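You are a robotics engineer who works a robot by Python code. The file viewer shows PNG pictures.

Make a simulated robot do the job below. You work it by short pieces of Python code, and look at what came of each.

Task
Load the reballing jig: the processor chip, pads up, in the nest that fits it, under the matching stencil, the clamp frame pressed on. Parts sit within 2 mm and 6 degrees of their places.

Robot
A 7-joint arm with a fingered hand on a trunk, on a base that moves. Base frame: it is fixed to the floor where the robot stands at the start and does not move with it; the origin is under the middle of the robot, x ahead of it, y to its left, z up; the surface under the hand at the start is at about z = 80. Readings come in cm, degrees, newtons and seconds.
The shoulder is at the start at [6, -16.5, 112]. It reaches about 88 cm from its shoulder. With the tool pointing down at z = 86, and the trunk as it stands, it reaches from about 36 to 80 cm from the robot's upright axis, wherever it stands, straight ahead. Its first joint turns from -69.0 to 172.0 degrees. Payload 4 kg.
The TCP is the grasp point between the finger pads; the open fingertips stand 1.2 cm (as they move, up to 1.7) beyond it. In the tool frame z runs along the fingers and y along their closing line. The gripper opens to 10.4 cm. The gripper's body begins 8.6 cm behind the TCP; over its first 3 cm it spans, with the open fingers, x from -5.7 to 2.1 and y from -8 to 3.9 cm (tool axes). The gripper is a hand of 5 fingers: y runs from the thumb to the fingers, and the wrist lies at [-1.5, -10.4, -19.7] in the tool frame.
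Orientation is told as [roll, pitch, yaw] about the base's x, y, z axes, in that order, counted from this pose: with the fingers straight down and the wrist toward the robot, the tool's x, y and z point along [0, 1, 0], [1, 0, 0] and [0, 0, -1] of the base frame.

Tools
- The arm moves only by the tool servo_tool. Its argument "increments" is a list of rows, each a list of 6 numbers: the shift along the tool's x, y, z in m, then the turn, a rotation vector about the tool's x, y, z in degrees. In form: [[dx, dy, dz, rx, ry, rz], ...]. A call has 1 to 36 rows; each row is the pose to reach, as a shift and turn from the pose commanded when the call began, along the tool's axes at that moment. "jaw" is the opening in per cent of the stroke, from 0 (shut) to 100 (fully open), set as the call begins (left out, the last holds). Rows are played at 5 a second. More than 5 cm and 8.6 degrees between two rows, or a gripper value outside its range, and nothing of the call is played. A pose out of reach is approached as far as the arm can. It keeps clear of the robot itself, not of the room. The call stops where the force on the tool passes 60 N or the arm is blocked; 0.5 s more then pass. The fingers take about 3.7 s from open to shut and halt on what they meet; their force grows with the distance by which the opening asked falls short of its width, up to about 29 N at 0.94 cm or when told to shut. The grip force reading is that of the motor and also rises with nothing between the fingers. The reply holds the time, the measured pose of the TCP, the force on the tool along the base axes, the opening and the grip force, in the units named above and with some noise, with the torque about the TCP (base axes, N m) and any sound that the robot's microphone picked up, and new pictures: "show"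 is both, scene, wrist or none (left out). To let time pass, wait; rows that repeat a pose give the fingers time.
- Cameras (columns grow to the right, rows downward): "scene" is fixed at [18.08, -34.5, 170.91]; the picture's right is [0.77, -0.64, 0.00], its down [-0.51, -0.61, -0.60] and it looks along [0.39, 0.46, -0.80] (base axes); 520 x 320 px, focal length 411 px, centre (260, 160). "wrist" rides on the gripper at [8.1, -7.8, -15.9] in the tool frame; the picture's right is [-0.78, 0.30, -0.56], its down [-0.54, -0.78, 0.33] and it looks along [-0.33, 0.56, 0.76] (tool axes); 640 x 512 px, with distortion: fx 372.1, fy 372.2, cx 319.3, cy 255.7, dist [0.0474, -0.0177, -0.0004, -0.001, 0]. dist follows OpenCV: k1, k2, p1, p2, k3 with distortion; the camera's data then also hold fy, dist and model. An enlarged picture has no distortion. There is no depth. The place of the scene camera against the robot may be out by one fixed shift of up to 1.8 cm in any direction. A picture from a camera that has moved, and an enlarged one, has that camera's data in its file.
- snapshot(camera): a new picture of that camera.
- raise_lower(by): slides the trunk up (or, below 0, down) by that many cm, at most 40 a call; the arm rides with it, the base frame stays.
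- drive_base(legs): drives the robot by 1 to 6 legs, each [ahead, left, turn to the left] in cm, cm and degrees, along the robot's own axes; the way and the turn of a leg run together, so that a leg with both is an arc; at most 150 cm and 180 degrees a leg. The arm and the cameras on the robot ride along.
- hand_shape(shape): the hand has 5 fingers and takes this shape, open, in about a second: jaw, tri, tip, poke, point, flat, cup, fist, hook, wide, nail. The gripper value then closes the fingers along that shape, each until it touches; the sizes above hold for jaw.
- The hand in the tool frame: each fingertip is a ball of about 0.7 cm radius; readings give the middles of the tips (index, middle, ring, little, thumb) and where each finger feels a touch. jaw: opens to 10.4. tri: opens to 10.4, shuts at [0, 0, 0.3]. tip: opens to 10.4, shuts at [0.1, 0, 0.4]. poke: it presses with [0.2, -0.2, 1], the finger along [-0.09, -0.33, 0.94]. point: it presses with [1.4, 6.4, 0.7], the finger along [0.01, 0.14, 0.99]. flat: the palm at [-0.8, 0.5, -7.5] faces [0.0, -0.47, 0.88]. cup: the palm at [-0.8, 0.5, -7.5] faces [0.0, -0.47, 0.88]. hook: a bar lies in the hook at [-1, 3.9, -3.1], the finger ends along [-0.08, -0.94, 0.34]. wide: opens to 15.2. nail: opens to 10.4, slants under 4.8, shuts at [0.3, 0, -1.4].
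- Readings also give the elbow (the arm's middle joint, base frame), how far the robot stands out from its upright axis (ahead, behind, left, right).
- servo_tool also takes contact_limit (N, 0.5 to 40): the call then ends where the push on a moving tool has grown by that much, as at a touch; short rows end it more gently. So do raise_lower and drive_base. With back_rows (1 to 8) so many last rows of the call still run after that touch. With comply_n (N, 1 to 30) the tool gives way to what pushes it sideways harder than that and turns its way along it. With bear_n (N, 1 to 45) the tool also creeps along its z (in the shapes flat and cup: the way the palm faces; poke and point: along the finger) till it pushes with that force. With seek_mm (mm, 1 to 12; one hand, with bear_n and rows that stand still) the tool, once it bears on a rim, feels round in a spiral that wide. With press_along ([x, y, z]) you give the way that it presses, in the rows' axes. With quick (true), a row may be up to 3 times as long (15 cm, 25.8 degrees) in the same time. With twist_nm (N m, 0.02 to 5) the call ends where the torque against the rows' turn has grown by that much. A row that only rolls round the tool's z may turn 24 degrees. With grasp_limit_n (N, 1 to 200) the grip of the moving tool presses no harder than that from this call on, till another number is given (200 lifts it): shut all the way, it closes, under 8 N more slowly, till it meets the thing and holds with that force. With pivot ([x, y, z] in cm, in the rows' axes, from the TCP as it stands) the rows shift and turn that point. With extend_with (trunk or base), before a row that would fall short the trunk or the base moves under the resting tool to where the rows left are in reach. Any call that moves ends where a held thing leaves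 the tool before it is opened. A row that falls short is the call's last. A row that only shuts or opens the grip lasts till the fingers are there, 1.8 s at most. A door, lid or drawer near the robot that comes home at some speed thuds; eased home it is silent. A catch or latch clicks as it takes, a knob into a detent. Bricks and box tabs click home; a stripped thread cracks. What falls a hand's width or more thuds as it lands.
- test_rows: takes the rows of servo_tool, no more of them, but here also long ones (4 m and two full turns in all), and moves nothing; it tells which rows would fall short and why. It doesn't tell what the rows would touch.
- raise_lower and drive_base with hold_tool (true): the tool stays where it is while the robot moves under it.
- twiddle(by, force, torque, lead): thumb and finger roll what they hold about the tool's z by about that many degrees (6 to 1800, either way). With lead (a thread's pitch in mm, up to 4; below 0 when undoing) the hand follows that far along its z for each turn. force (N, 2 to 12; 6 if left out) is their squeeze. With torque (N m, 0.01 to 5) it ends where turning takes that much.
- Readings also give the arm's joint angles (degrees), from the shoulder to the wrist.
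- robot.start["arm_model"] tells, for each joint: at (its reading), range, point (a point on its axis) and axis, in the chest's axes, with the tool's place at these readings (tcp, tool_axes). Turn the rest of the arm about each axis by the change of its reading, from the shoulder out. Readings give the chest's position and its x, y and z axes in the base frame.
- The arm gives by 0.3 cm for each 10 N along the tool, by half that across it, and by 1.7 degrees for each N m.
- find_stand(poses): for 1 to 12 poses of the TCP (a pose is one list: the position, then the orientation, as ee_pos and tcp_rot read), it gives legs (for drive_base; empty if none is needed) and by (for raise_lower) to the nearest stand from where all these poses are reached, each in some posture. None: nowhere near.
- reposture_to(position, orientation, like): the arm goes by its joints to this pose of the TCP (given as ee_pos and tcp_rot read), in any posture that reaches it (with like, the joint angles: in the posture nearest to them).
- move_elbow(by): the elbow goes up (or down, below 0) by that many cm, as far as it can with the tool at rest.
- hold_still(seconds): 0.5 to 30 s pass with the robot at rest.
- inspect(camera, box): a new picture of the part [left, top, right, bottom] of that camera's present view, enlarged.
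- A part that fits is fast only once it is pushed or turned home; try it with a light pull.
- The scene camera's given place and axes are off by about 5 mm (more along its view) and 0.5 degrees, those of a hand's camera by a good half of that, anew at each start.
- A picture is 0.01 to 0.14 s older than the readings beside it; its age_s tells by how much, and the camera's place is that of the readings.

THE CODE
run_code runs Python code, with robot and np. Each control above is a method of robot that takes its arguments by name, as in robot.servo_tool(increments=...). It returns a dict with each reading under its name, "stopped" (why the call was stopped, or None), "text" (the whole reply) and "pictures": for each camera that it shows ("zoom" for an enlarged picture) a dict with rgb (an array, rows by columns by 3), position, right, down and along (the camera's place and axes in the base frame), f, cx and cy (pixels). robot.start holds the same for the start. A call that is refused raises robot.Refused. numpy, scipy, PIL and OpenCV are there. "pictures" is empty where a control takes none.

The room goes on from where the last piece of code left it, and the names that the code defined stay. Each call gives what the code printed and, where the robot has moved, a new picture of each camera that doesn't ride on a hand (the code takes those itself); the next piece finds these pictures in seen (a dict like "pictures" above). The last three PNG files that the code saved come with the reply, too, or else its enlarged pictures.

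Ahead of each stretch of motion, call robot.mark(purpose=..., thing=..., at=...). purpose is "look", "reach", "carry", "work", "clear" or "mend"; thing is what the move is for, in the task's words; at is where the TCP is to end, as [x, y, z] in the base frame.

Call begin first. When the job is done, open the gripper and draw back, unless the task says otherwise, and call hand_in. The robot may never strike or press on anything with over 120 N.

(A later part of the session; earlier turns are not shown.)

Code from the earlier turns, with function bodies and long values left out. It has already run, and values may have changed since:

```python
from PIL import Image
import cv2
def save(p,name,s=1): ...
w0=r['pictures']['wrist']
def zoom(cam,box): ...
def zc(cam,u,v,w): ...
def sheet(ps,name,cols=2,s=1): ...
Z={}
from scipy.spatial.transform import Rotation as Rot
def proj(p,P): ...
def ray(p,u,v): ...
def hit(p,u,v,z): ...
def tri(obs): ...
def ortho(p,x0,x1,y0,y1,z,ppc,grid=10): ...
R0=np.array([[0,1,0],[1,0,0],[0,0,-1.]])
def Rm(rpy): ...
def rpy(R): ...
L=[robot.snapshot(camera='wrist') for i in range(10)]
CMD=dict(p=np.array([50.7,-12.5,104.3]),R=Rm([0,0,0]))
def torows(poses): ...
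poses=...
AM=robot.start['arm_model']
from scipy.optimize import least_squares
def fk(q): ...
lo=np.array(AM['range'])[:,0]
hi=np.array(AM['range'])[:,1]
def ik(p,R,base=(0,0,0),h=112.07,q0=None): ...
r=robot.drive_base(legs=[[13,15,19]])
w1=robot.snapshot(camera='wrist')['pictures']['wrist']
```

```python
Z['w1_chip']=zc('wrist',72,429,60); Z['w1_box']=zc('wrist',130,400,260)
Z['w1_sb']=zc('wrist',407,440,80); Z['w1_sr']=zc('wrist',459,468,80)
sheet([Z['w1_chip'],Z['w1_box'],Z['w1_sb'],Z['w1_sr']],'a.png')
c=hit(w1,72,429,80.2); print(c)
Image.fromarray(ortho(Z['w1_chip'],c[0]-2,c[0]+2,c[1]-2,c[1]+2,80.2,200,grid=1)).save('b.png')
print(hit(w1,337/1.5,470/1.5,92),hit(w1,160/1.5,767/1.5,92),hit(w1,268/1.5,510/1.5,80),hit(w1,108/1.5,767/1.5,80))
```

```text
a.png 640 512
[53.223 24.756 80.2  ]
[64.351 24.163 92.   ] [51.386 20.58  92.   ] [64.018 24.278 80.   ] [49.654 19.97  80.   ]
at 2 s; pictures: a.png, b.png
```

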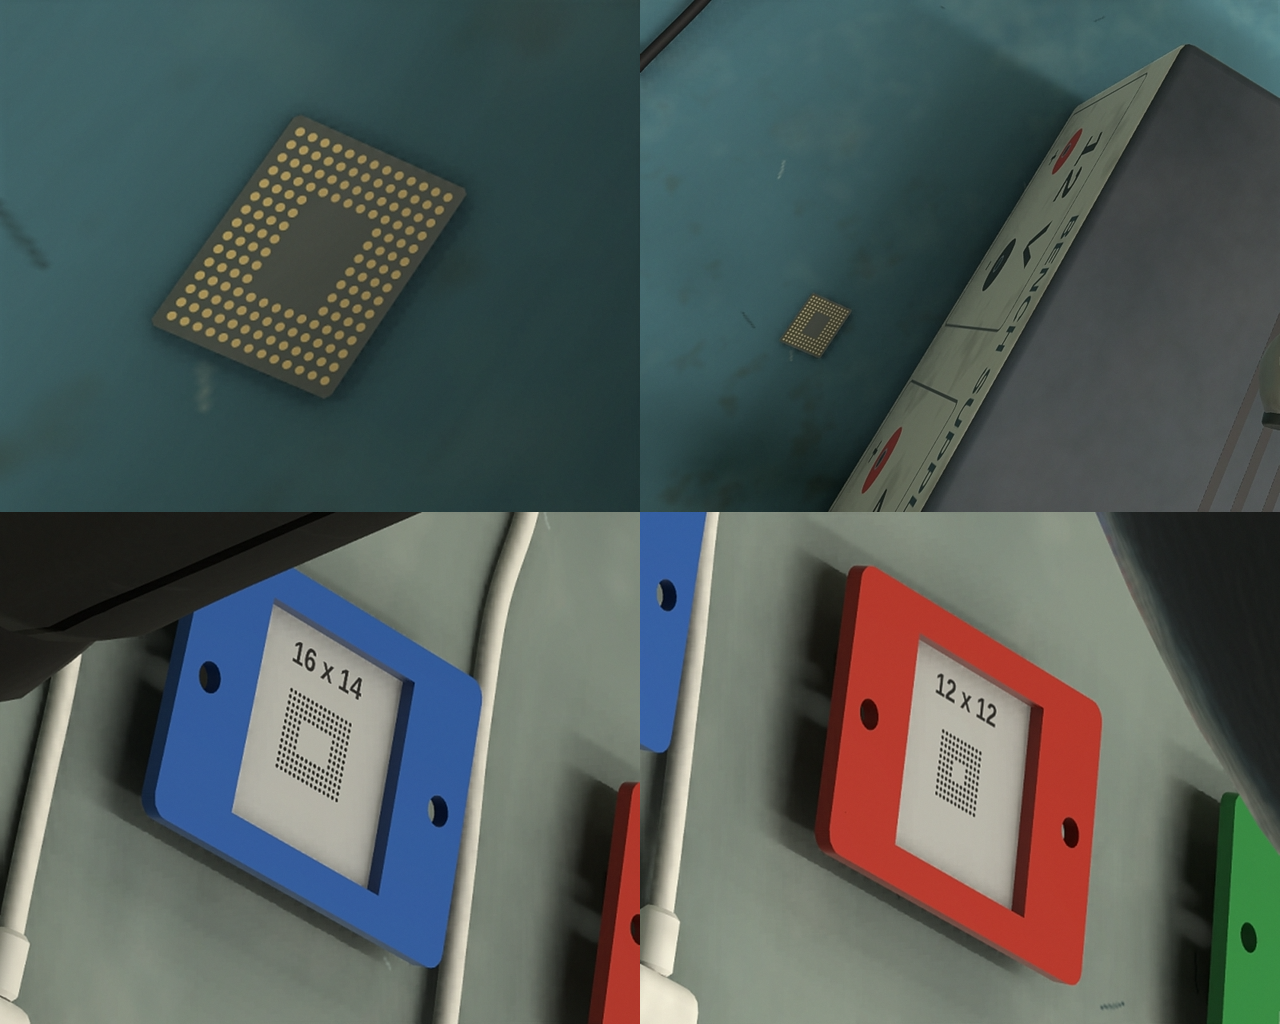

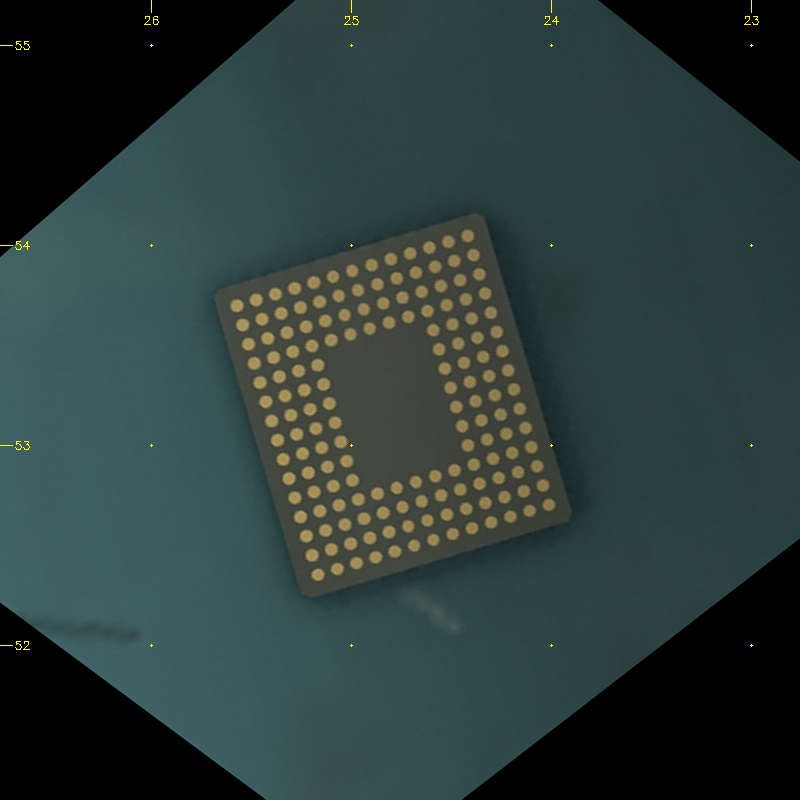

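```python
Z['s_nb2']=zc('scene',423,176,48)
def oz(p,u,v,z,half=3,ppc=100):
    c=hit(p,u,v,z); c=np.round(c*2)/2; print('centre',c[:2],'top-left x,y',c[0]+half,c[1]+half)
    return ortho(p,c[0]-half,c[0]+half,c[1]-half,c[1]+half,z,ppc,grid=1)
def br(im,g=0.6): return (255*(im/255.)**g).astype('uint8')
sheet([oz(Z['w_nb'],325,245,81.2),oz(Z['s_nb2'],265,155,81.2),br(oz(Z['w_jig'],362,255,82.3,4,75)),br(oz(Z['s_jig2'],262,157,82.3,4,75))],'a.png')
sheet([br(zc('wrist',272,445,80)['rgb']),br(zc('wrist',350,235,80)['rgb']),br(zc('scene',250,85,80)['rgb']),br(zc('scene',205,45,80)['rgb'])],'b.png')
CMD=dict(p=np.array(r['ee_pos']),R=Rm(r['tcp_rot']))
print(robot.test_rows(increments=torows([([92,-14,90],Rm([0,0,3])),([92,-14,81.5],Rm([0,0,3]))]))['text'])
BASE=(10.4,16.9,19)
for P in [[92,-14,81.5,0,0,3],[61,-20,83,0,0,16.5],[61,-20,83,0,0,106.5],[53,25,98,0,0,106.5],[53,25,98,0,0,196.5],[53,25,80,0,0,196.5],[53,25,80,0,0,-73.5],[46,45,81.5,0,0,106]]:
    for h in (112,122):
        q,e,J=ik(P[:3],Rm(P[3:]),BASE,h); print(P,h,q.round(0),round(e,2),J[3].round(0),J[5].round(0))
```

```text
centre [ 93. -15.] top-left x,y 96.0 -12.0
centre [ 91.5 -14.5] top-left x,y 94.5 -11.5
centre [ 62.  -20.5] top-left x,y 66.0 -16.5
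centre [ 61.  -20.5] top-left x,y 65.0 -16.5
a.png 600 600
b.png 640 512
every row is in reach
fingertips at the last pose, as now bent (base frame): [[97.8, -13.0, 81.3], [98.0, -14.6, 81.2], [98.1, -16.3, 81.6], [97.9, -17.8, 83.5], [86.1, -14.2, 81.4]]
[92, -14, 81.5, 0, 0, 3] 112 [ 62.  49. -41.  35.  62. -53.  -7.] 0.0 [ 49. -13. 102.] [ 81. -16. 101.]
[92, -14, 81.5, 0, 0, 3] 122 [ 65.  37. -54.   7.  84. -38. -27.] 0.33 [ 52.  -6. 111.] [ 81. -16. 101.]
[61, -20, 83, 0, 0, 16.5] 112 [ 49. 112. -81. 109.  97. -21.  -2.] 0.0 [ 24. -30. 119.] [ 51. -24. 103.]
[61, -20, 83, 0, 0, 16.5] 122 [ 13. 103. -65. 101.  47.  -1.  51.] 0.0 [ 32. -28. 128.] [ 51. -24. 103.]
[61, -20, 83, 0, 0, 106.5] 112 [   9.   89.  -25.   72.  130.  -87. -111.] 0.0 [ 34. -28. 111.] [ 65. -29. 103.]
[61, -20, 83, 0, 0, 106.5] 122 [   7.   74.  -19.   64.  116.  -87. -115.] 0.0 [ 35. -26. 113.] [ 65. -29. 103.]
[53, 25, 98, 0, 0, 106.5] 112 [ 81.  54. -68. 116. 108. -72. -27.] 0.0 [ 50. -15. 109.] [ 57.  16. 118.]
[53, 25, 98, 0, 0, 106.5] 122 [ 65.  54. -68. 117.  96. -66. -31.] 0.0 [ 48. -15. 114.] [ 57.  16. 118.]
[53, 25, 98, 0, 0, 196.5] 112 [ 103.   30.  -99.   91.  135. -104. -114.] 0.0 [ 54.  -1. 119.] [ 62.  30. 118.]
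[53, 25, 98, 0, 0, 196.5] 122 [  91.   30.  -99.   92.  124.  -98. -116.] 0.0 [ 55.  -1. 123.] [ 62.  30. 118.]
[53, 25, 80, 0, 0, 196.5] 112 [  82.   29.  -99.   88.  116.  -94. -120.] 0.0 [ 55.  -1. 107.] [ 62.  30. 100.]
[53, 25, 80, 0, 0, 196.5] 122 [  70.   25.  -98.   79.  106.  -91. -125.] 0.0 [ 53.   1. 111.] [ 62.  30. 100.]
[53, 25, 80, 0, 0, -73.5] 112 [  80.   22. -100.  103.   75. -115.  172.] 2.24 [ 55.   3. 106.] [ 50.  34. 100.]
[53, 25, 80, 0, 0, -73.5] 122 [  63.   20.  -96.   96.   58. -115.  172.] 0.2 [ 52.   4. 107.] [ 48.  35. 100.]
[46, 45, 81.5, 0, 0, 106] 112 [ 64.  20. -78. 102.  73. -60. -10.] 0.0 [52.  4. 98.] [ 50.  36. 101.]
[46, 45, 81.5, 0, 0, 106] 122 [ 50.  18. -76.  94.  64. -57. -20.] 0.0 [ 48.   4. 101.] [ 50.  36. 101.]
at 2 s; pictures: scene, a.png, b.png
```

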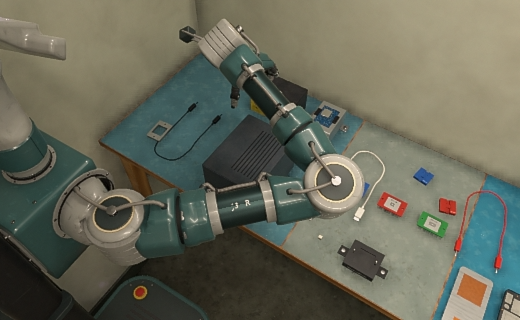

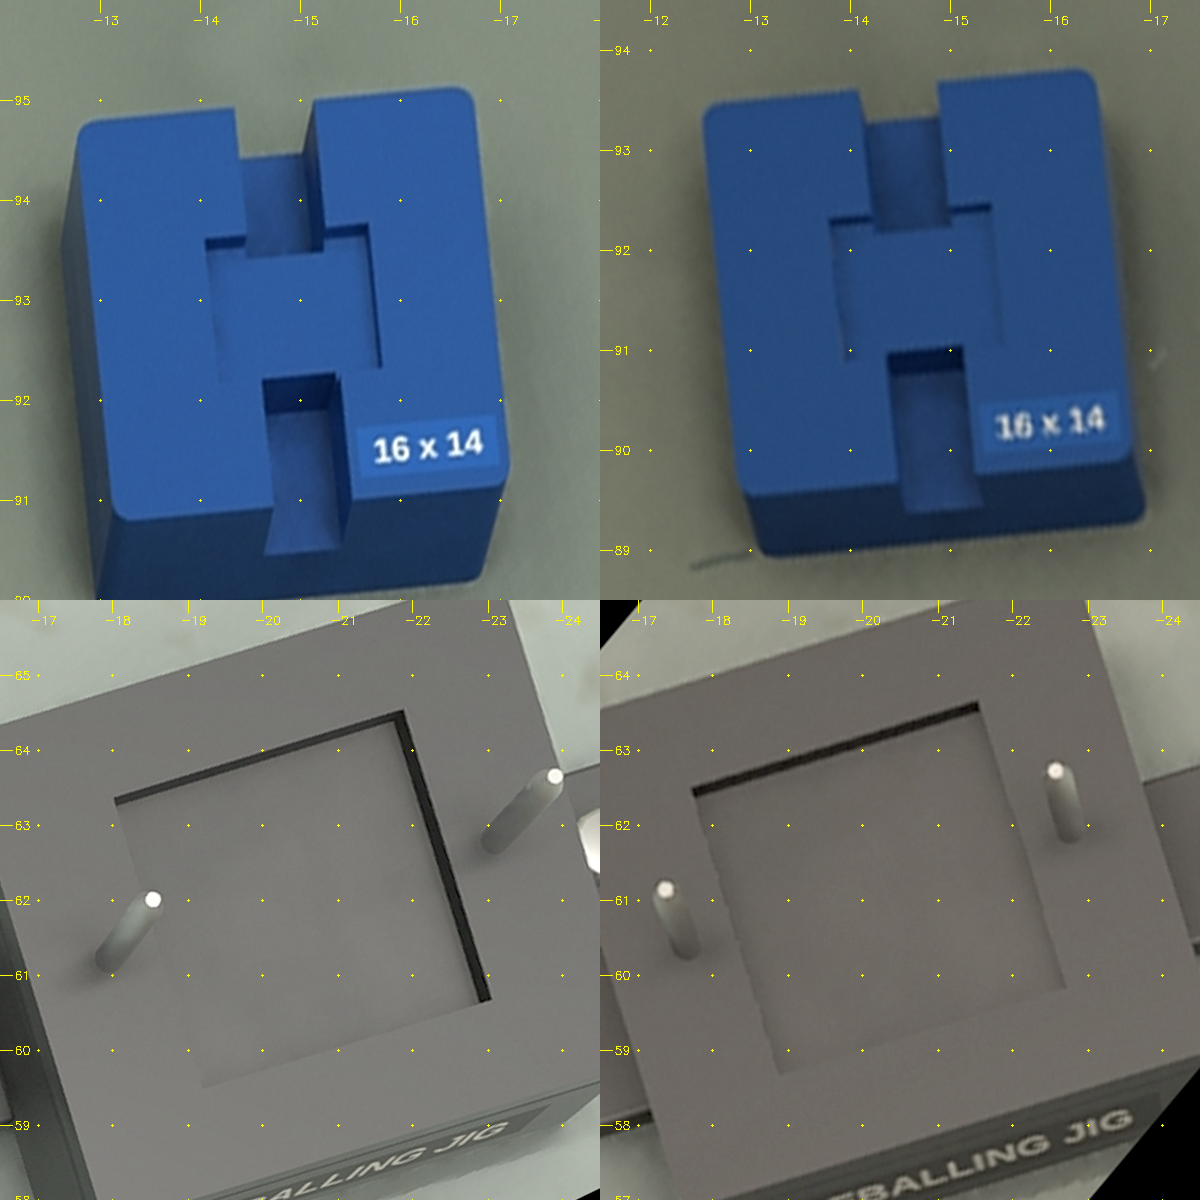

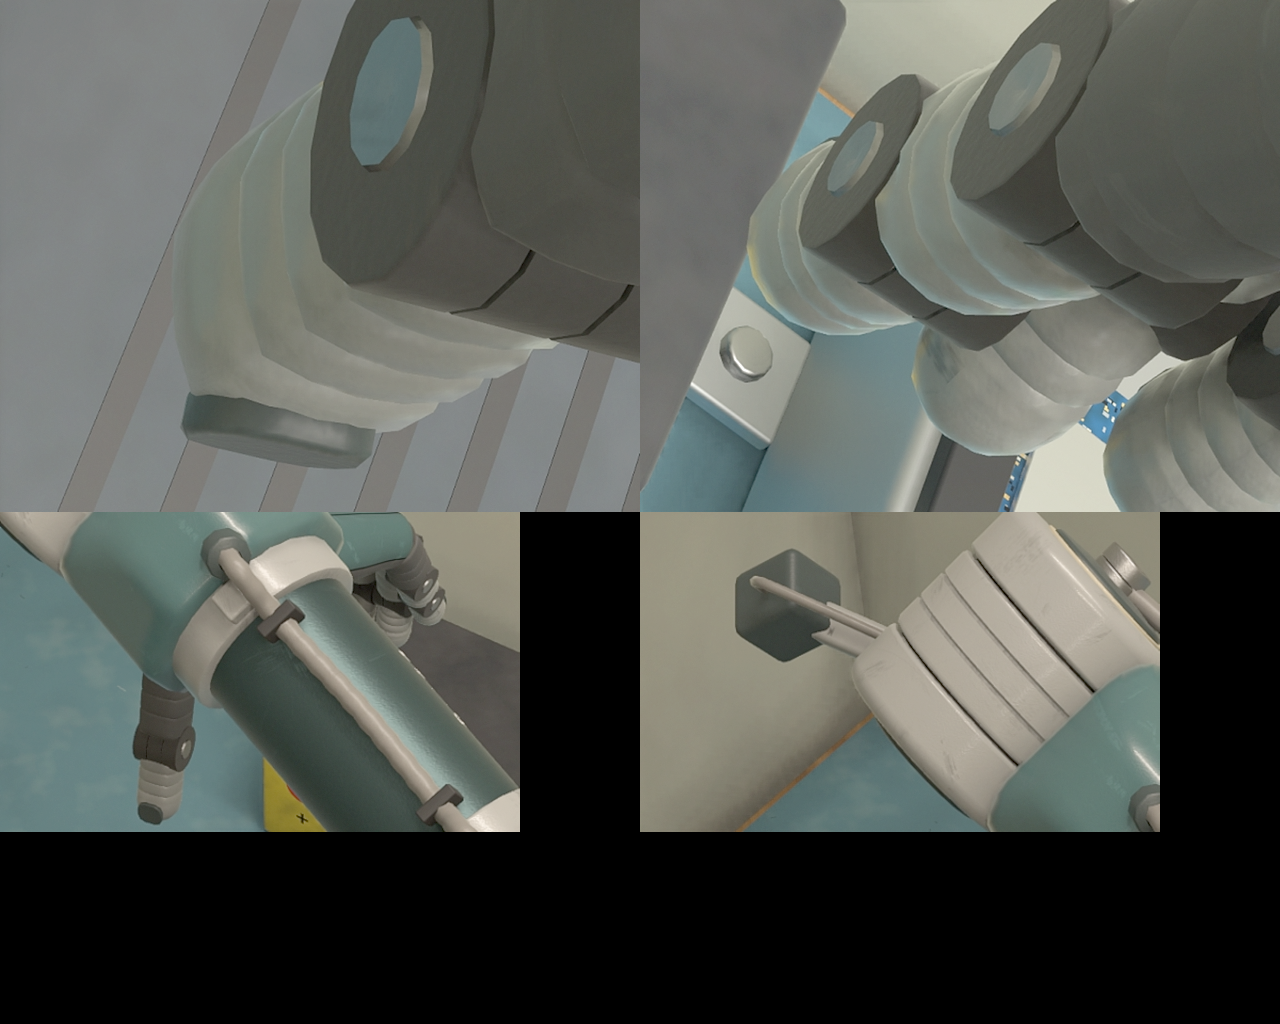

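```python
from scipy.interpolate import BSpline
LOG=[]
def brief(r):
    for k in ['stopped','time_s','ee_pos','tcp_rot','contact_force','torque','gripper_width','grasp_force','fingertips','joint angles','elbow']:
        print(k,':',r.get(k))
def path(ctrl,v=3.5,w=7.0,nmin=4):
    # ctrl: list of [x,y,z,r,p,y]; clamped B-spline from the commanded pose, eased at both ends
    e=rpy(CMD['R']); C=np.array(ctrl,float)
    e[2]+=360*np.round((C[0,5]-e[2])/360)
    C=np.vstack([np.r_[CMD['p'],e],C]); k=min(2,len(C)-1); n=len(C)
    t=np.r_[[0]*k,np.linspace(0,1,n-k+1),[1]*k]
    S=BSpline(t,C,k)(np.linspace(0,1,600))
    d=np.maximum(np.linalg.norm(np.diff(S[:,:3],axis=0),axis=1)/v,np.linalg.norm(np.diff(S[:,3:],axis=0),axis=1)/w)
    s=np.r_[0,np.cumsum(d)]+np.arange(600)*1e-9; ramp=3
    N=max(nmin,int(np.ceil(s[-1]+ramp)))
    tt=(np.arange(N)+0.5); vel=np.minimum(1,np.minimum(tt,N-tt)/ramp); ss=np.cumsum(vel)/vel.sum()*s[-1]
    return np.stack([np.interp(ss,s,S[:,i]) for i in range(6)],1)
def play(P,quiet=False,**kw):
    poses=[(q[:3],Rm(q[3:])) for q in np.array(P,float)]
    r=robot.servo_tool(increments=torows(poses),**kw); LOG.append(r)
    if r['stopped'] is None and 'bear_n' not in kw and 'comply_n' not in kw:
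        CMD['p'],CMD['R']=np.array(poses[-1][0]),poses[-1][1]
    else:
        CMD['p'],CMD['R']=np.array(r['ee_pos']),poses[-1][1]
    if not quiet: print(r['text']); print('CMD',CMD['p'],rpy(CMD['R']))
    return r
def cur(): return np.r_[CMD['p'],rpy(CMD['R'])]
def wsnap(): return robot.snapshot(camera='wrist')['pictures']['wrist']
def zat(cam,P,w):
    p=robot.snapshot(camera=cam)['pictures'][cam]; u,v=proj(p,P)
    W,H=(520,320) if cam=='scene' else (640,512); h=w*H/W
    return zc(cam,float(np.clip(u,w/2,W-w/2)),float(np.clip(v,h/2,H-h/2)),w)
def tipsb(r): return np.array(r['ee_pos'])+np.array(r['fingertips'])@Rm(r['tcp_rot']).T
r_drive=r
robot.mark(purpose='reach',thing='nest that fits the chip (blue, 16 x 14)',at=[92.6,-14.85,81.9])
r=robot.hand_shape(shape='tri'); print(r['ee_pos'],r['tcp_rot'],r['fingertips'])
CMD=dict(p=(np.array(r['ee_pos'])+r_drive['ee_pos'])/2,R=Rm((np.array(r['tcp_rot'])+r_drive['tcp_rot'])/2))
P=path([[76,2,103,0,0,12],[92.6,-14.85,94,0,0,5.3],[92.6,-14.85,85,0,0,5.3]]); print(len(P))
r=play(P,jaw=56)
w2=wsnap(); save(w2,'w.png',1.5)
Z['w2_nb']=zat('wrist',[92.7,-14.85,81],130); Z['s2_nb']=zat('scene',[92.6,-14.85,83],70)
sheet([Z['w2_nb'],Z['s2_nb']],'a.png')
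```

```text
[62.23, 21.67, 104.28] [0.1, 0.1, 18.8] [[0.78, 5.76, 0.35], [-0.94, 5.91, 0.38], [-2.49, -0.65, -5.27], [-3.63, -0.92, -5.5], [0.05, -5.9, 0.2]]
19
time_s: 7.9
ee_pos: [92.57, -14.73, 85.05]
tcp_rot: [-0.2, 0.2, 5.4]
contact_force: [0.5, -0.4, 0.1]
torque: [0.04, 0.01, 0.0]
gripper_width: 5.8
grasp_force: 0.1
shape: tri
fingertips: [[0.86, 3.58, 0.34], [-0.94, 3.55, 0.44], [-2.52, -0.71, -5.53], [-3.59, -0.81, -6.25], [-0.03, -3.72, 0.31]]
joint angles: [75.2, 52.9, -69.3, 34.1, 82.4, -50.8, -8.4]
elbow: [49.98, -14.56, 106.87]
joints allow a turn about the tool's z of: [70.0, -10.0]
trunk travel left (down, up): [-61.5, 29.5]
robot x, y, heading: [10.2, 16.75, 19.1]
stands out: [74.1, 24.0, 24.0, 63.4]
chest position: [10.72, 16.62, 112.08]
chest axes: [[0.9457, 0.325, -0.0026], [-0.325, 0.9457, 0.0042], [0.0038, -0.0031, 1.0]]
CMD [ 92.6  -14.85  85.  ] [0.  0.  5.3]
a.png 640 512
at 8 s; pictures: scene, w.png, a.png
```

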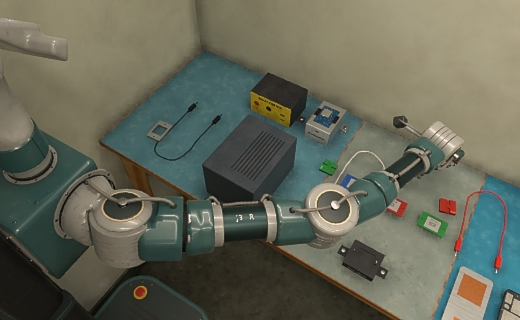

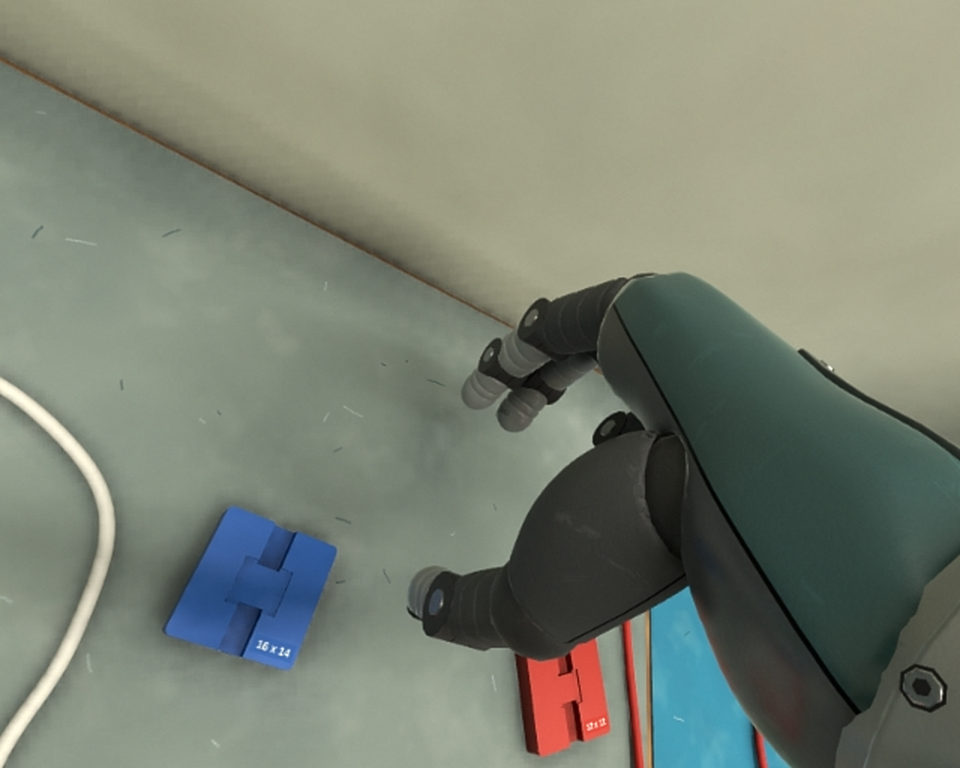

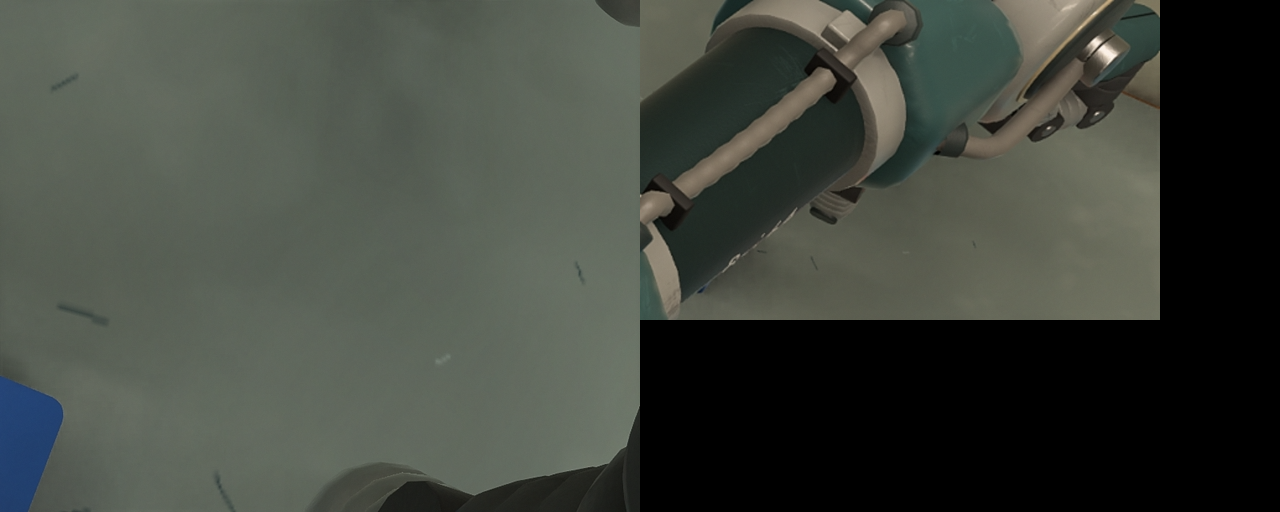

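```python
s2=seen['scene']
print({k:v for k,v in s2.items() if k!='rgb'}); print({k:v for k,v in w2.items() if k!='rgb'})
sheet([ortho(p,60,110,-40,20,81,10) for p in (w0,w1,w2,s2)],'a.png')
Z['w2_nb']=zc('wrist',167,392,150)
Image.fromarray(oz(Z['w2_nb'],320,256,81.1,3,150)).save('b.png')
print('red stencil holes w0',hit(Z['w_sr'],839-640,711-512,81.8),hit(Z['w_sr'],1096-640,823-512,81.8))
print('red stencil holes w1',hit(Z['w1_sr'],869-640,713-512,81.8),hit(Z['w1_sr'],1070-640,832-512,81.8))
print('blue stencil holes w0',hit(Z['w_sb'],174,696-512,81.8),hit(Z['w_sb'],488,833-512,81.8))
print('blue stencil holes w1',hit(Z['w1_sb'],209,677-512,81.8),hit(Z['w1_sb'],438,811-512,81.8))
```

```text
{'position': array([ 18.08, -34.5 , 170.91]), 'right': array([ 0.766, -0.643,  0.   ]), 'down': array([-0.513, -0.611, -0.602]), 'along': array([ 0.387,  0.461, -0.798]), 'f': 411.1, 'cx': 260.0, 'cy': 160.0, 'age_s': 0.074}
{'position': array([ 84.13,  -7.5 , 100.96]), 'right': array([ 0.367, -0.744,  0.559]), 'down': array([-0.726, -0.605, -0.328]), 'along': array([ 0.582, -0.285, -0.762]), 'f': 372.1, 'cx': 319.3, 'cy': 255.7, 'fy': 372.2, 'dist': array([ 0.047, -0.018, -0.   , -0.001,  0.   ]), 'model': 'radial', 'age_s': 0.029}
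a.png 600 500
centre [ 87. -11.] top-left x,y 90.0 -8.0
red stencil holes w0 [ 78.218 -12.605  81.8  ] [ 79.775 -17.732  81.8  ]
red stencil holes w1 [ 78.073 -11.916  81.8  ] [ 79.617 -16.975  81.8  ]
blue stencil holes w0 [75.169 -2.648 81.8  ] [76.719 -7.766 81.8  ]
blue stencil holes w1 [75.03  -2.074 81.8  ] [76.601 -7.15  81.8  ]
at 8 s; pictures: a.png, b.png
```

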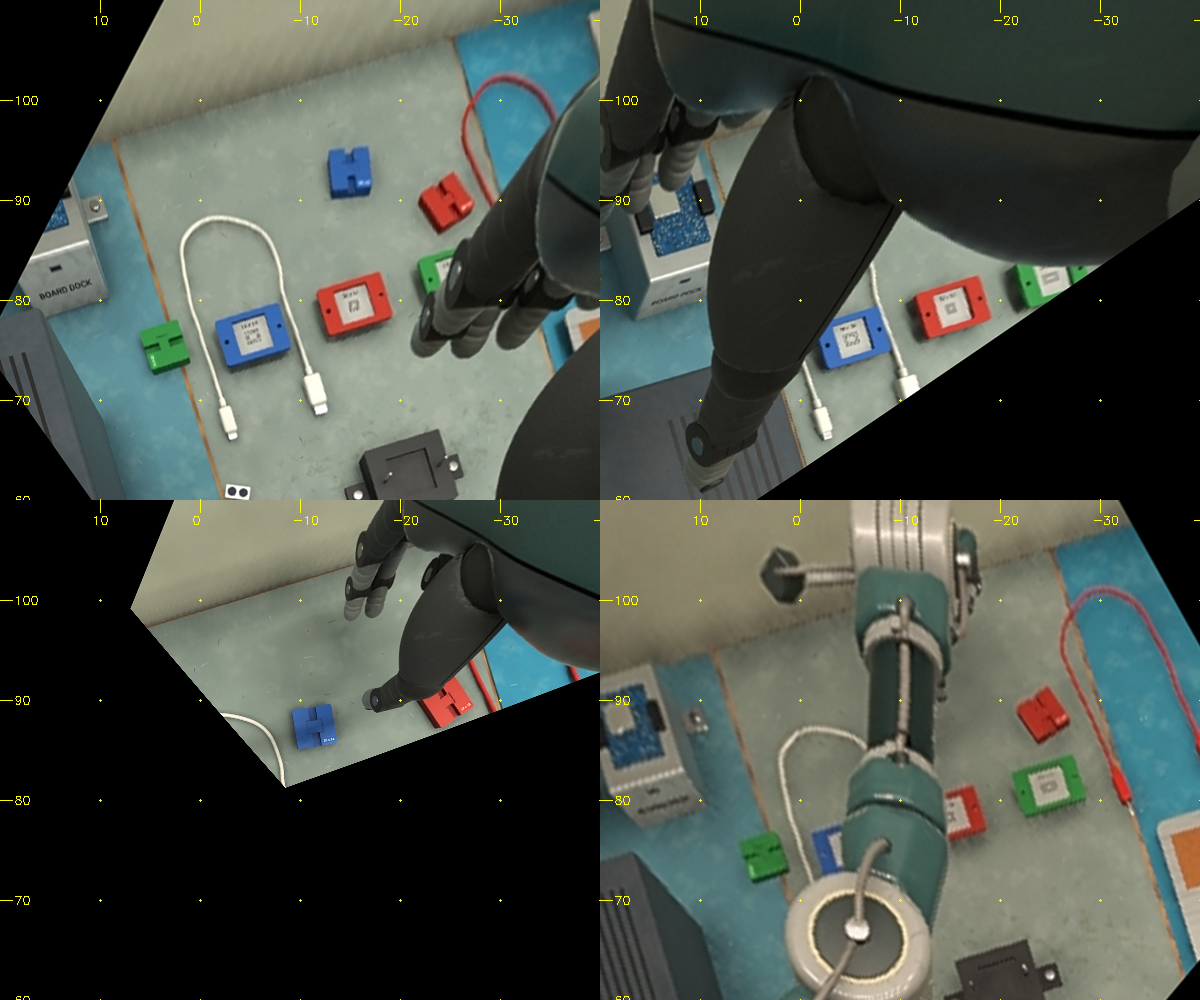

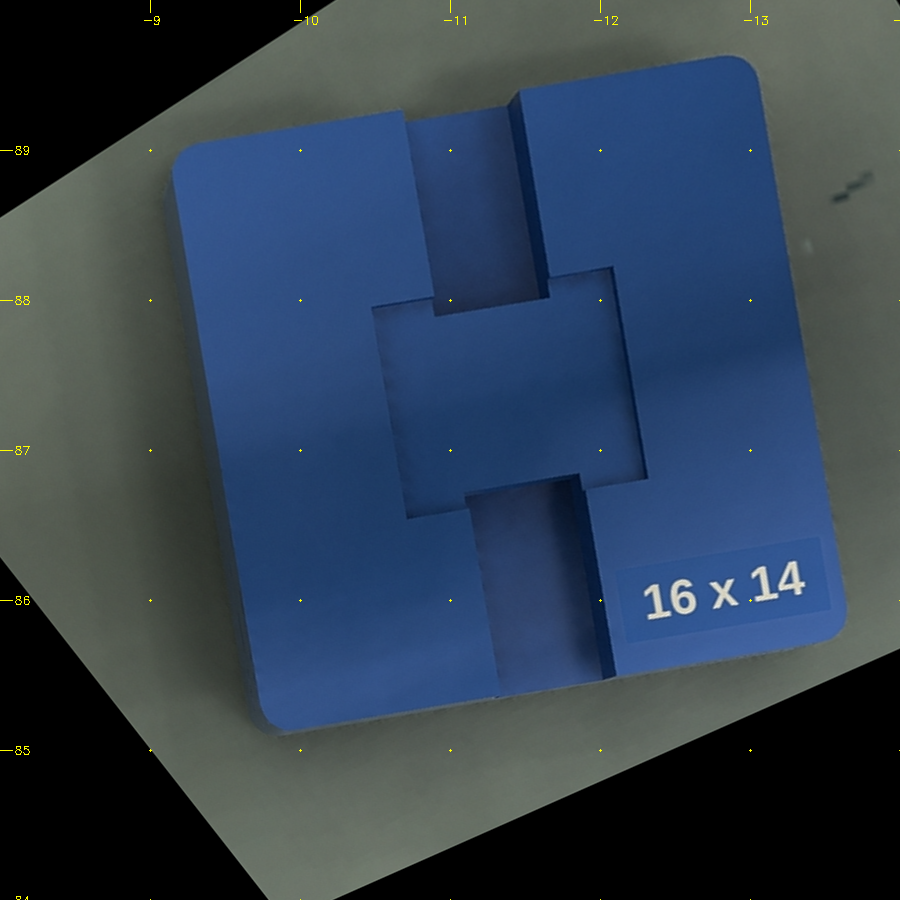

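```python
r2=r
Rt=Rm(r['tcp_rot']); print('cam in tool',Rt.T@(w2['position']-r['ee_pos']),Rt.T@w2['right'],Rt.T@w2['down'],Rt.T@w2['along'])
def tipview(r,idx,w=70):
    T=tipsb(r); p=zat('wrist',T[idx],w); im=br(p['rgb']).copy()
    for t in T[[0,1,4]]:
        d=t-p['position']; D=np.linalg.norm(d); d/=D; a=np.cross(d,[0,0,1]); a/=np.linalg.norm(a); b=np.cross(d,a)
        th=np.linspace(0,2*np.pi,40)[:,None]
        for u,v in proj(p,t+0.7*(np.cos(th)*a+np.sin(th)*b)): cv2.circle(im,(int(u),int(v)),1,(255,0,0),-1)
        u,v=proj(p,t); cv2.circle(im,(int(u),int(v)),2,(255,255,0),-1)
    return p,im
tv2=[tipview(r,i) for i in (0,1,4)]
sheet([t[1] for t in tv2],'a.png')
```

```text
cam in tool [  7.937  -7.778 -15.911] [-0.777  0.293 -0.557] [-0.533 -0.778  0.332] [-0.336  0.555  0.761]
a.png 640 512
at 8 s; pictures: a.png
```

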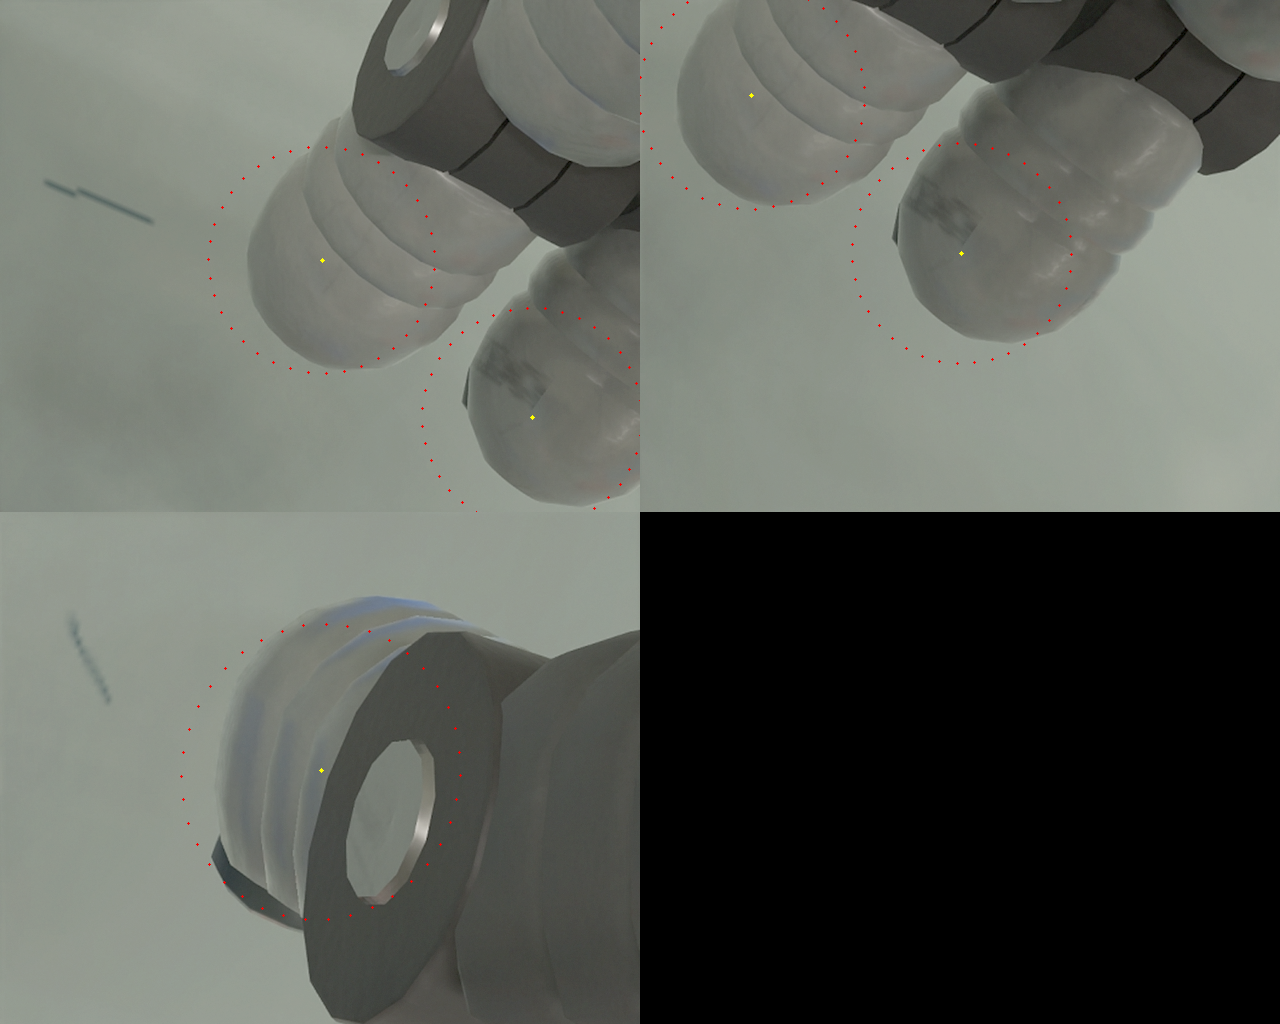

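```python
robot.mark(purpose='reach',thing='nest that fits the chip (blue, 16 x 14)',at=[87.28,-11.3,81.25])
P=path([[87.28,-11.3,84.6,0,0,9.6],[87.28,-11.3,82.4,0,0,9.6]],v=2.0); print(len(P))
r=play(P); r3=r
w3=wsnap(); print(w3['position'],w3['right'],w3['down'],w3['along'])
Z['w3_nb']=zat('wrist',[87.4,-11.4,81],190)
sheet([Z['w3_nb'],oz(Z['w3_nb'],320,256,80.88,3,100)],'a.png')
```

```text
7
time_s: 10.4
ee_pos: [87.32, -11.18, 82.47]
tcp_rot: [-0.1, -0.1, 9.6]
contact_force: [0.3, 0.3, 0.4]
torque: [0.04, -0.01, -0.03]
gripper_width: 5.8
grasp_force: 0.1
shape: tri
fingertips: [[0.86, 3.58, 0.34], [-0.94, 3.55, 0.44], [-2.52, -0.71, -5.53], [-3.59, -0.81, -6.25], [-0.03, -3.72, 0.31]]
joint angles: [68.6, 64.7, -73.4, 60.9, 79.3, -46.0, 6.5]
elbow: [45.41, -20.03, 106.59]
joints allow a turn about the tool's z of: [100.0, -40.0]
trunk travel left (down, up): [-61.5, 29.5]
robot x, y, heading: [10.2, 16.75, 19.1]
stands out: [70.4, 24.0, 24.0, 58.2]
chest position: [10.71, 16.62, 112.13]
chest axes: [[0.9457, 0.325, -0.0025], [-0.325, 0.9457, 0.0042], [0.0037, -0.0031, 1.0]]
CMD [ 87.28 -11.3   82.4 ] [0.  0.  9.6]
[78.16 -4.57 98.48] [ 0.42  -0.716  0.558] [-0.676 -0.657 -0.334] [ 0.606 -0.237 -0.759]
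centre [ 87.5 -11.5] top-left x,y 90.5 -8.5
a.png 640 600
at 10 s; pictures: scene, a.png
```

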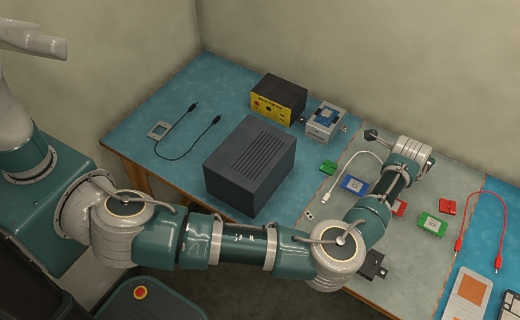

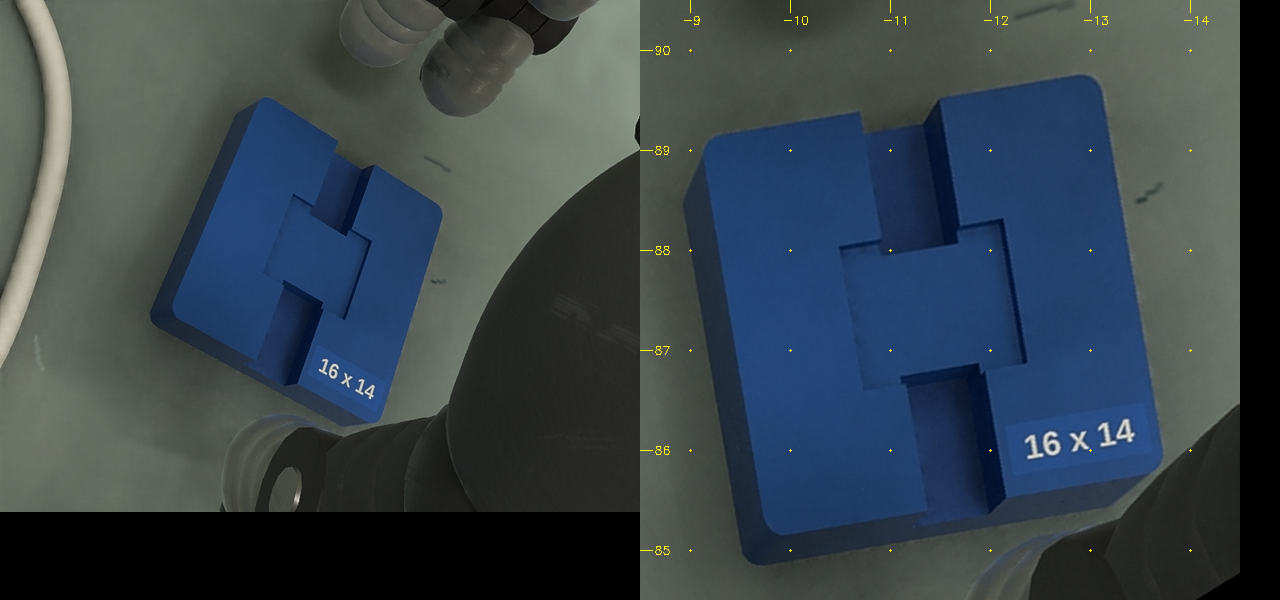

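```python
def zrows(zs,xy=None):
    c=cur(); P=np.tile(c,(len(zs),1)); P[:,2]=zs
    if xy is not None: P[:,:2]=xy
    return P
r=play(zrows([82.1,81.75,81.5]+list(np.arange(81.38,80.85,-0.07))),contact_limit=1.5)
w4=wsnap(); print(w4['position'])
```

```text
time_s: 13.0
ee_pos: [87.36, -11.2, 81.2]
tcp_rot: [-0.1, -0.2, 9.6]
contact_force: [0.0, -1.0, 0.7]
torque: [-0.02, -0.03, -0.01]
gripper_width: 5.8
grasp_force: 0.0
shape: tri
fingertips: [[0.86, 3.58, 0.34], [-0.94, 3.55, 0.44], [-2.52, -0.71, -5.53], [-3.59, -0.81, -6.25], [-0.03, -3.72, 0.31]]
touch: [-, [-1.27, 3.58, 1.16], -, -, -]
joint angles: [67.1, 64.1, -73.3, 60.1, 79.3, -44.4, 6.3]
elbow: [45.55, -19.97, 106.16]
joints allow a turn about the tool's z of: [100.0, -40.0]
trunk travel left (down, up): [-61.5, 29.5]
robot x, y, heading: [10.2, 16.75, 19.1]
stands out: [70.4, 24.0, 24.0, 58.1]
chest position: [10.69, 16.62, 112.13]
chest axes: [[0.9457, 0.3249, -0.0023], [-0.3249, 0.9457, 0.0041], [0.0035, -0.0031, 1.0]]
stopped in row 11: the force on the tool changed by as much as was asked; the commanded pose now lies on the row's line, as far along as the tool got
CMD [ 87.36 -11.2   81.2 ] [0.  0.  9.6]
[78.11 -4.45 96.99]
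at 13 s; pictures: scene
```

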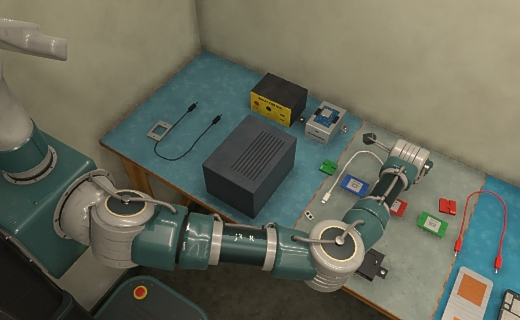

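```python
def play(P,quiet=False,**kw):
    P=np.array(P,float); poses=[(q[:3],Rm(q[3:])) for q in P]
    p0=CMD['p'].copy()
    r=robot.servo_tool(increments=torows(poses),**kw); LOG.append(r)
    if 'bear_n' in kw or 'comply_n' in kw:
        CMD['p'],CMD['R']=np.r_[poses[-1][0][:2],r['ee_pos'][2]-0.05],poses[-1][1]
    elif r['stopped'] is None:
        CMD['p'],CMD['R']=np.array(poses[-1][0]),poses[-1][1]
    else:
        Q=np.vstack([p0,P[:,:3]]); t=np.linspace(0,len(Q)-1,4000); D=np.stack([np.interp(t,np.arange(len(Q)),Q[:,i]) for i in range(3)],1)
        k=np.argmin(np.linalg.norm(D-np.array(r['ee_pos']),axis=1)); CMD['p']=D[k]; CMD['R']=poses[max(0,int(round(t[k]))-1)][1]
    if not quiet:
        print('\n'.join(l for l in r['text'].split('\n') if not l.startswith(('robot x','stands','chest','joints allow')))); print('CMD',CMD['p'],rpy(CMD['R']))
    return r
CMD['p']=np.array([87.28,-11.3,81.13])
r=play(zrows([81.16]*8),jaw=0,grasp_limit_n=7)
Z['w5_nb']=zat('wrist',[87.4,-11.4,81],190); print(Z['w5_nb']['position'])
sheet([Z['w5_nb'],oz(Z['w5_nb'],320,256,80.88,3,100)],'a.png')
```

```text
time_s: 16.1
ee_pos: [87.17, -11.09, 81.28]
tcp_rot: [-0.1, 0.0, 9.6]
contact_force: [0.7, -0.6, 2.5]
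mean force: [-0.02, -0.02, 2.59]
torque: [-0.02, 0.06, 0.0]
gripper_width: 3.3
grasp_force: 7.2
shape: tri
fingertips: [[0.9, 2.16, 0.4], [-0.94, 2.22, 0.32], [-2.53, -0.54, -6.47], [-3.64, -0.45, -6.95], [-0.01, -2.73, 0.28]]
touch: [[0.9, 1.77, 0.53], [-0.91, 1.71, 0.47], -, -, [0.07, -2.25, 0.55]]
joint angles: [67.2, 64.1, -73.3, 60.1, 79.4, -44.7, 6.3]
elbow: [45.55, -19.97, 106.16]
trunk travel left (down, up): [-61.5, 29.5]
CMD [ 87.28 -11.3   81.16] [0.  0.  9.6]
[78.04 -4.53 97.18]
centre [ 87.5 -11.5] top-left x,y 90.5 -8.5
a.png 640 600
at 16 s; pictures: scene, a.png
```

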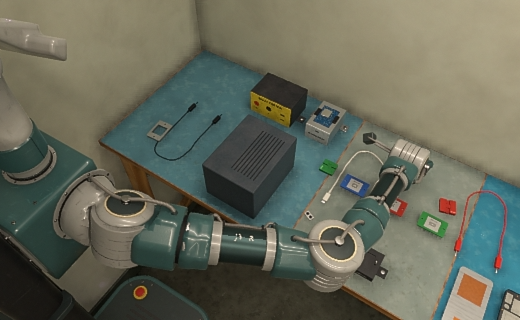

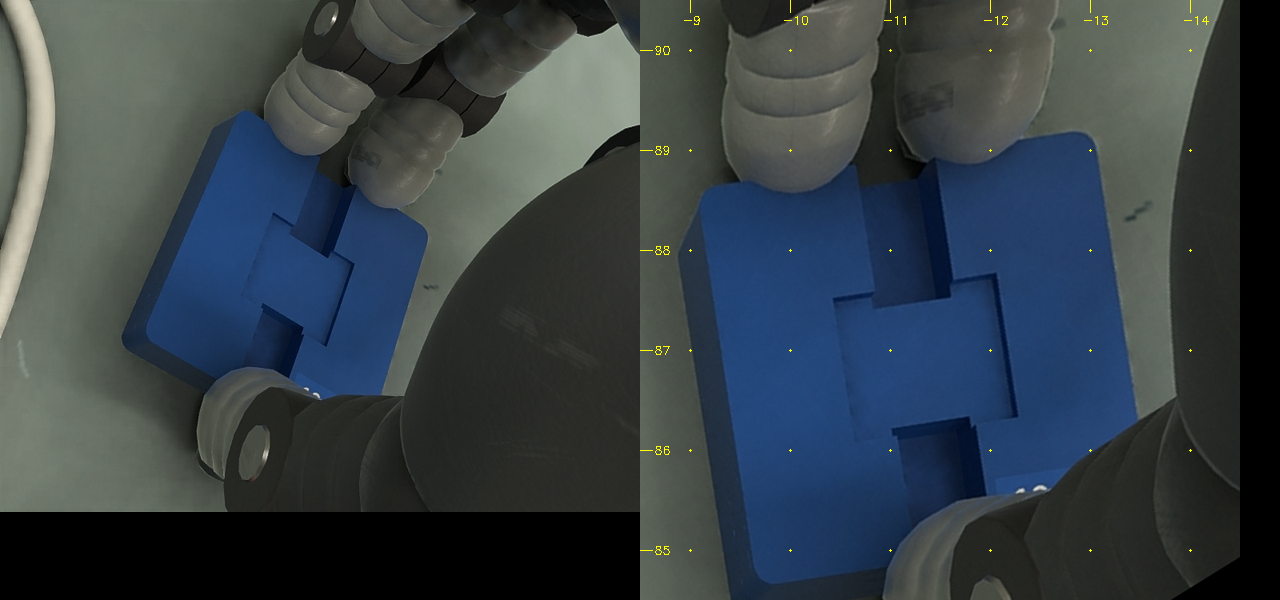

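```python
robot.mark(purpose='carry',thing='nest, into the reballing jig',at=[62.35,-20.5,83.2])
A=zrows([81.35,81.8,82.6]); keep=dict(CMD); CMD['p']=A[-1,:3].copy()
B=path([[87,-11.4,88,0,0,9.6],[62.35,-20.5,89,0,0,17.8],[62.35,-20.5,85.5,0,0,17.8]],v=3.0); CMD.update(keep)
r=play(np.vstack([A,B])); r6=r
Z['w6']=zat('wrist',[62.1,-20.6,83],230); print(Z['w6']['position'])
Z['s6']=zat('scene',[61.2,-20.2,83],70)
sheet([br(Z['w6']['rgb']),br(Z['s6']['rgb'])],'a.png')
```

```text
time_s: 20.4
ee_pos: [62.26, -20.41, 85.43]
tcp_rot: [0.0, 0.0, 18.0]
contact_force: [-0.3, 0.4, -0.3]
torque: [0.0, 0.0, 0.02]
gripper_width: 2.72
grasp_force: 6.9
shape: tri
fingertips: [[0.9, 1.77, 0.25], [-0.9, 1.99, 0.42], [-2.53, -0.54, -6.47], [-3.64, -0.45, -6.95], [0.05, -2.09, 0.24]]
touch: [[1.31, 1.67, 1.09], [-0.56, 1.74, 1.12], -, -, [-0.48, -2.23, 1.07]]
joint angles: [63.8, 111.0, -84.6, 106.9, 97.0, -32.2, -5.7]
elbow: [23.32, -30.51, 116.87]
trunk travel left (down, up): [-61.5, 29.5]
CMD [ 62.35 -20.5   85.5 ] [ 0.   0.  17.8]
[ 52.3  -15.3  101.47]
a.png 640 512
at 20 s; pictures: scene, a.png
```

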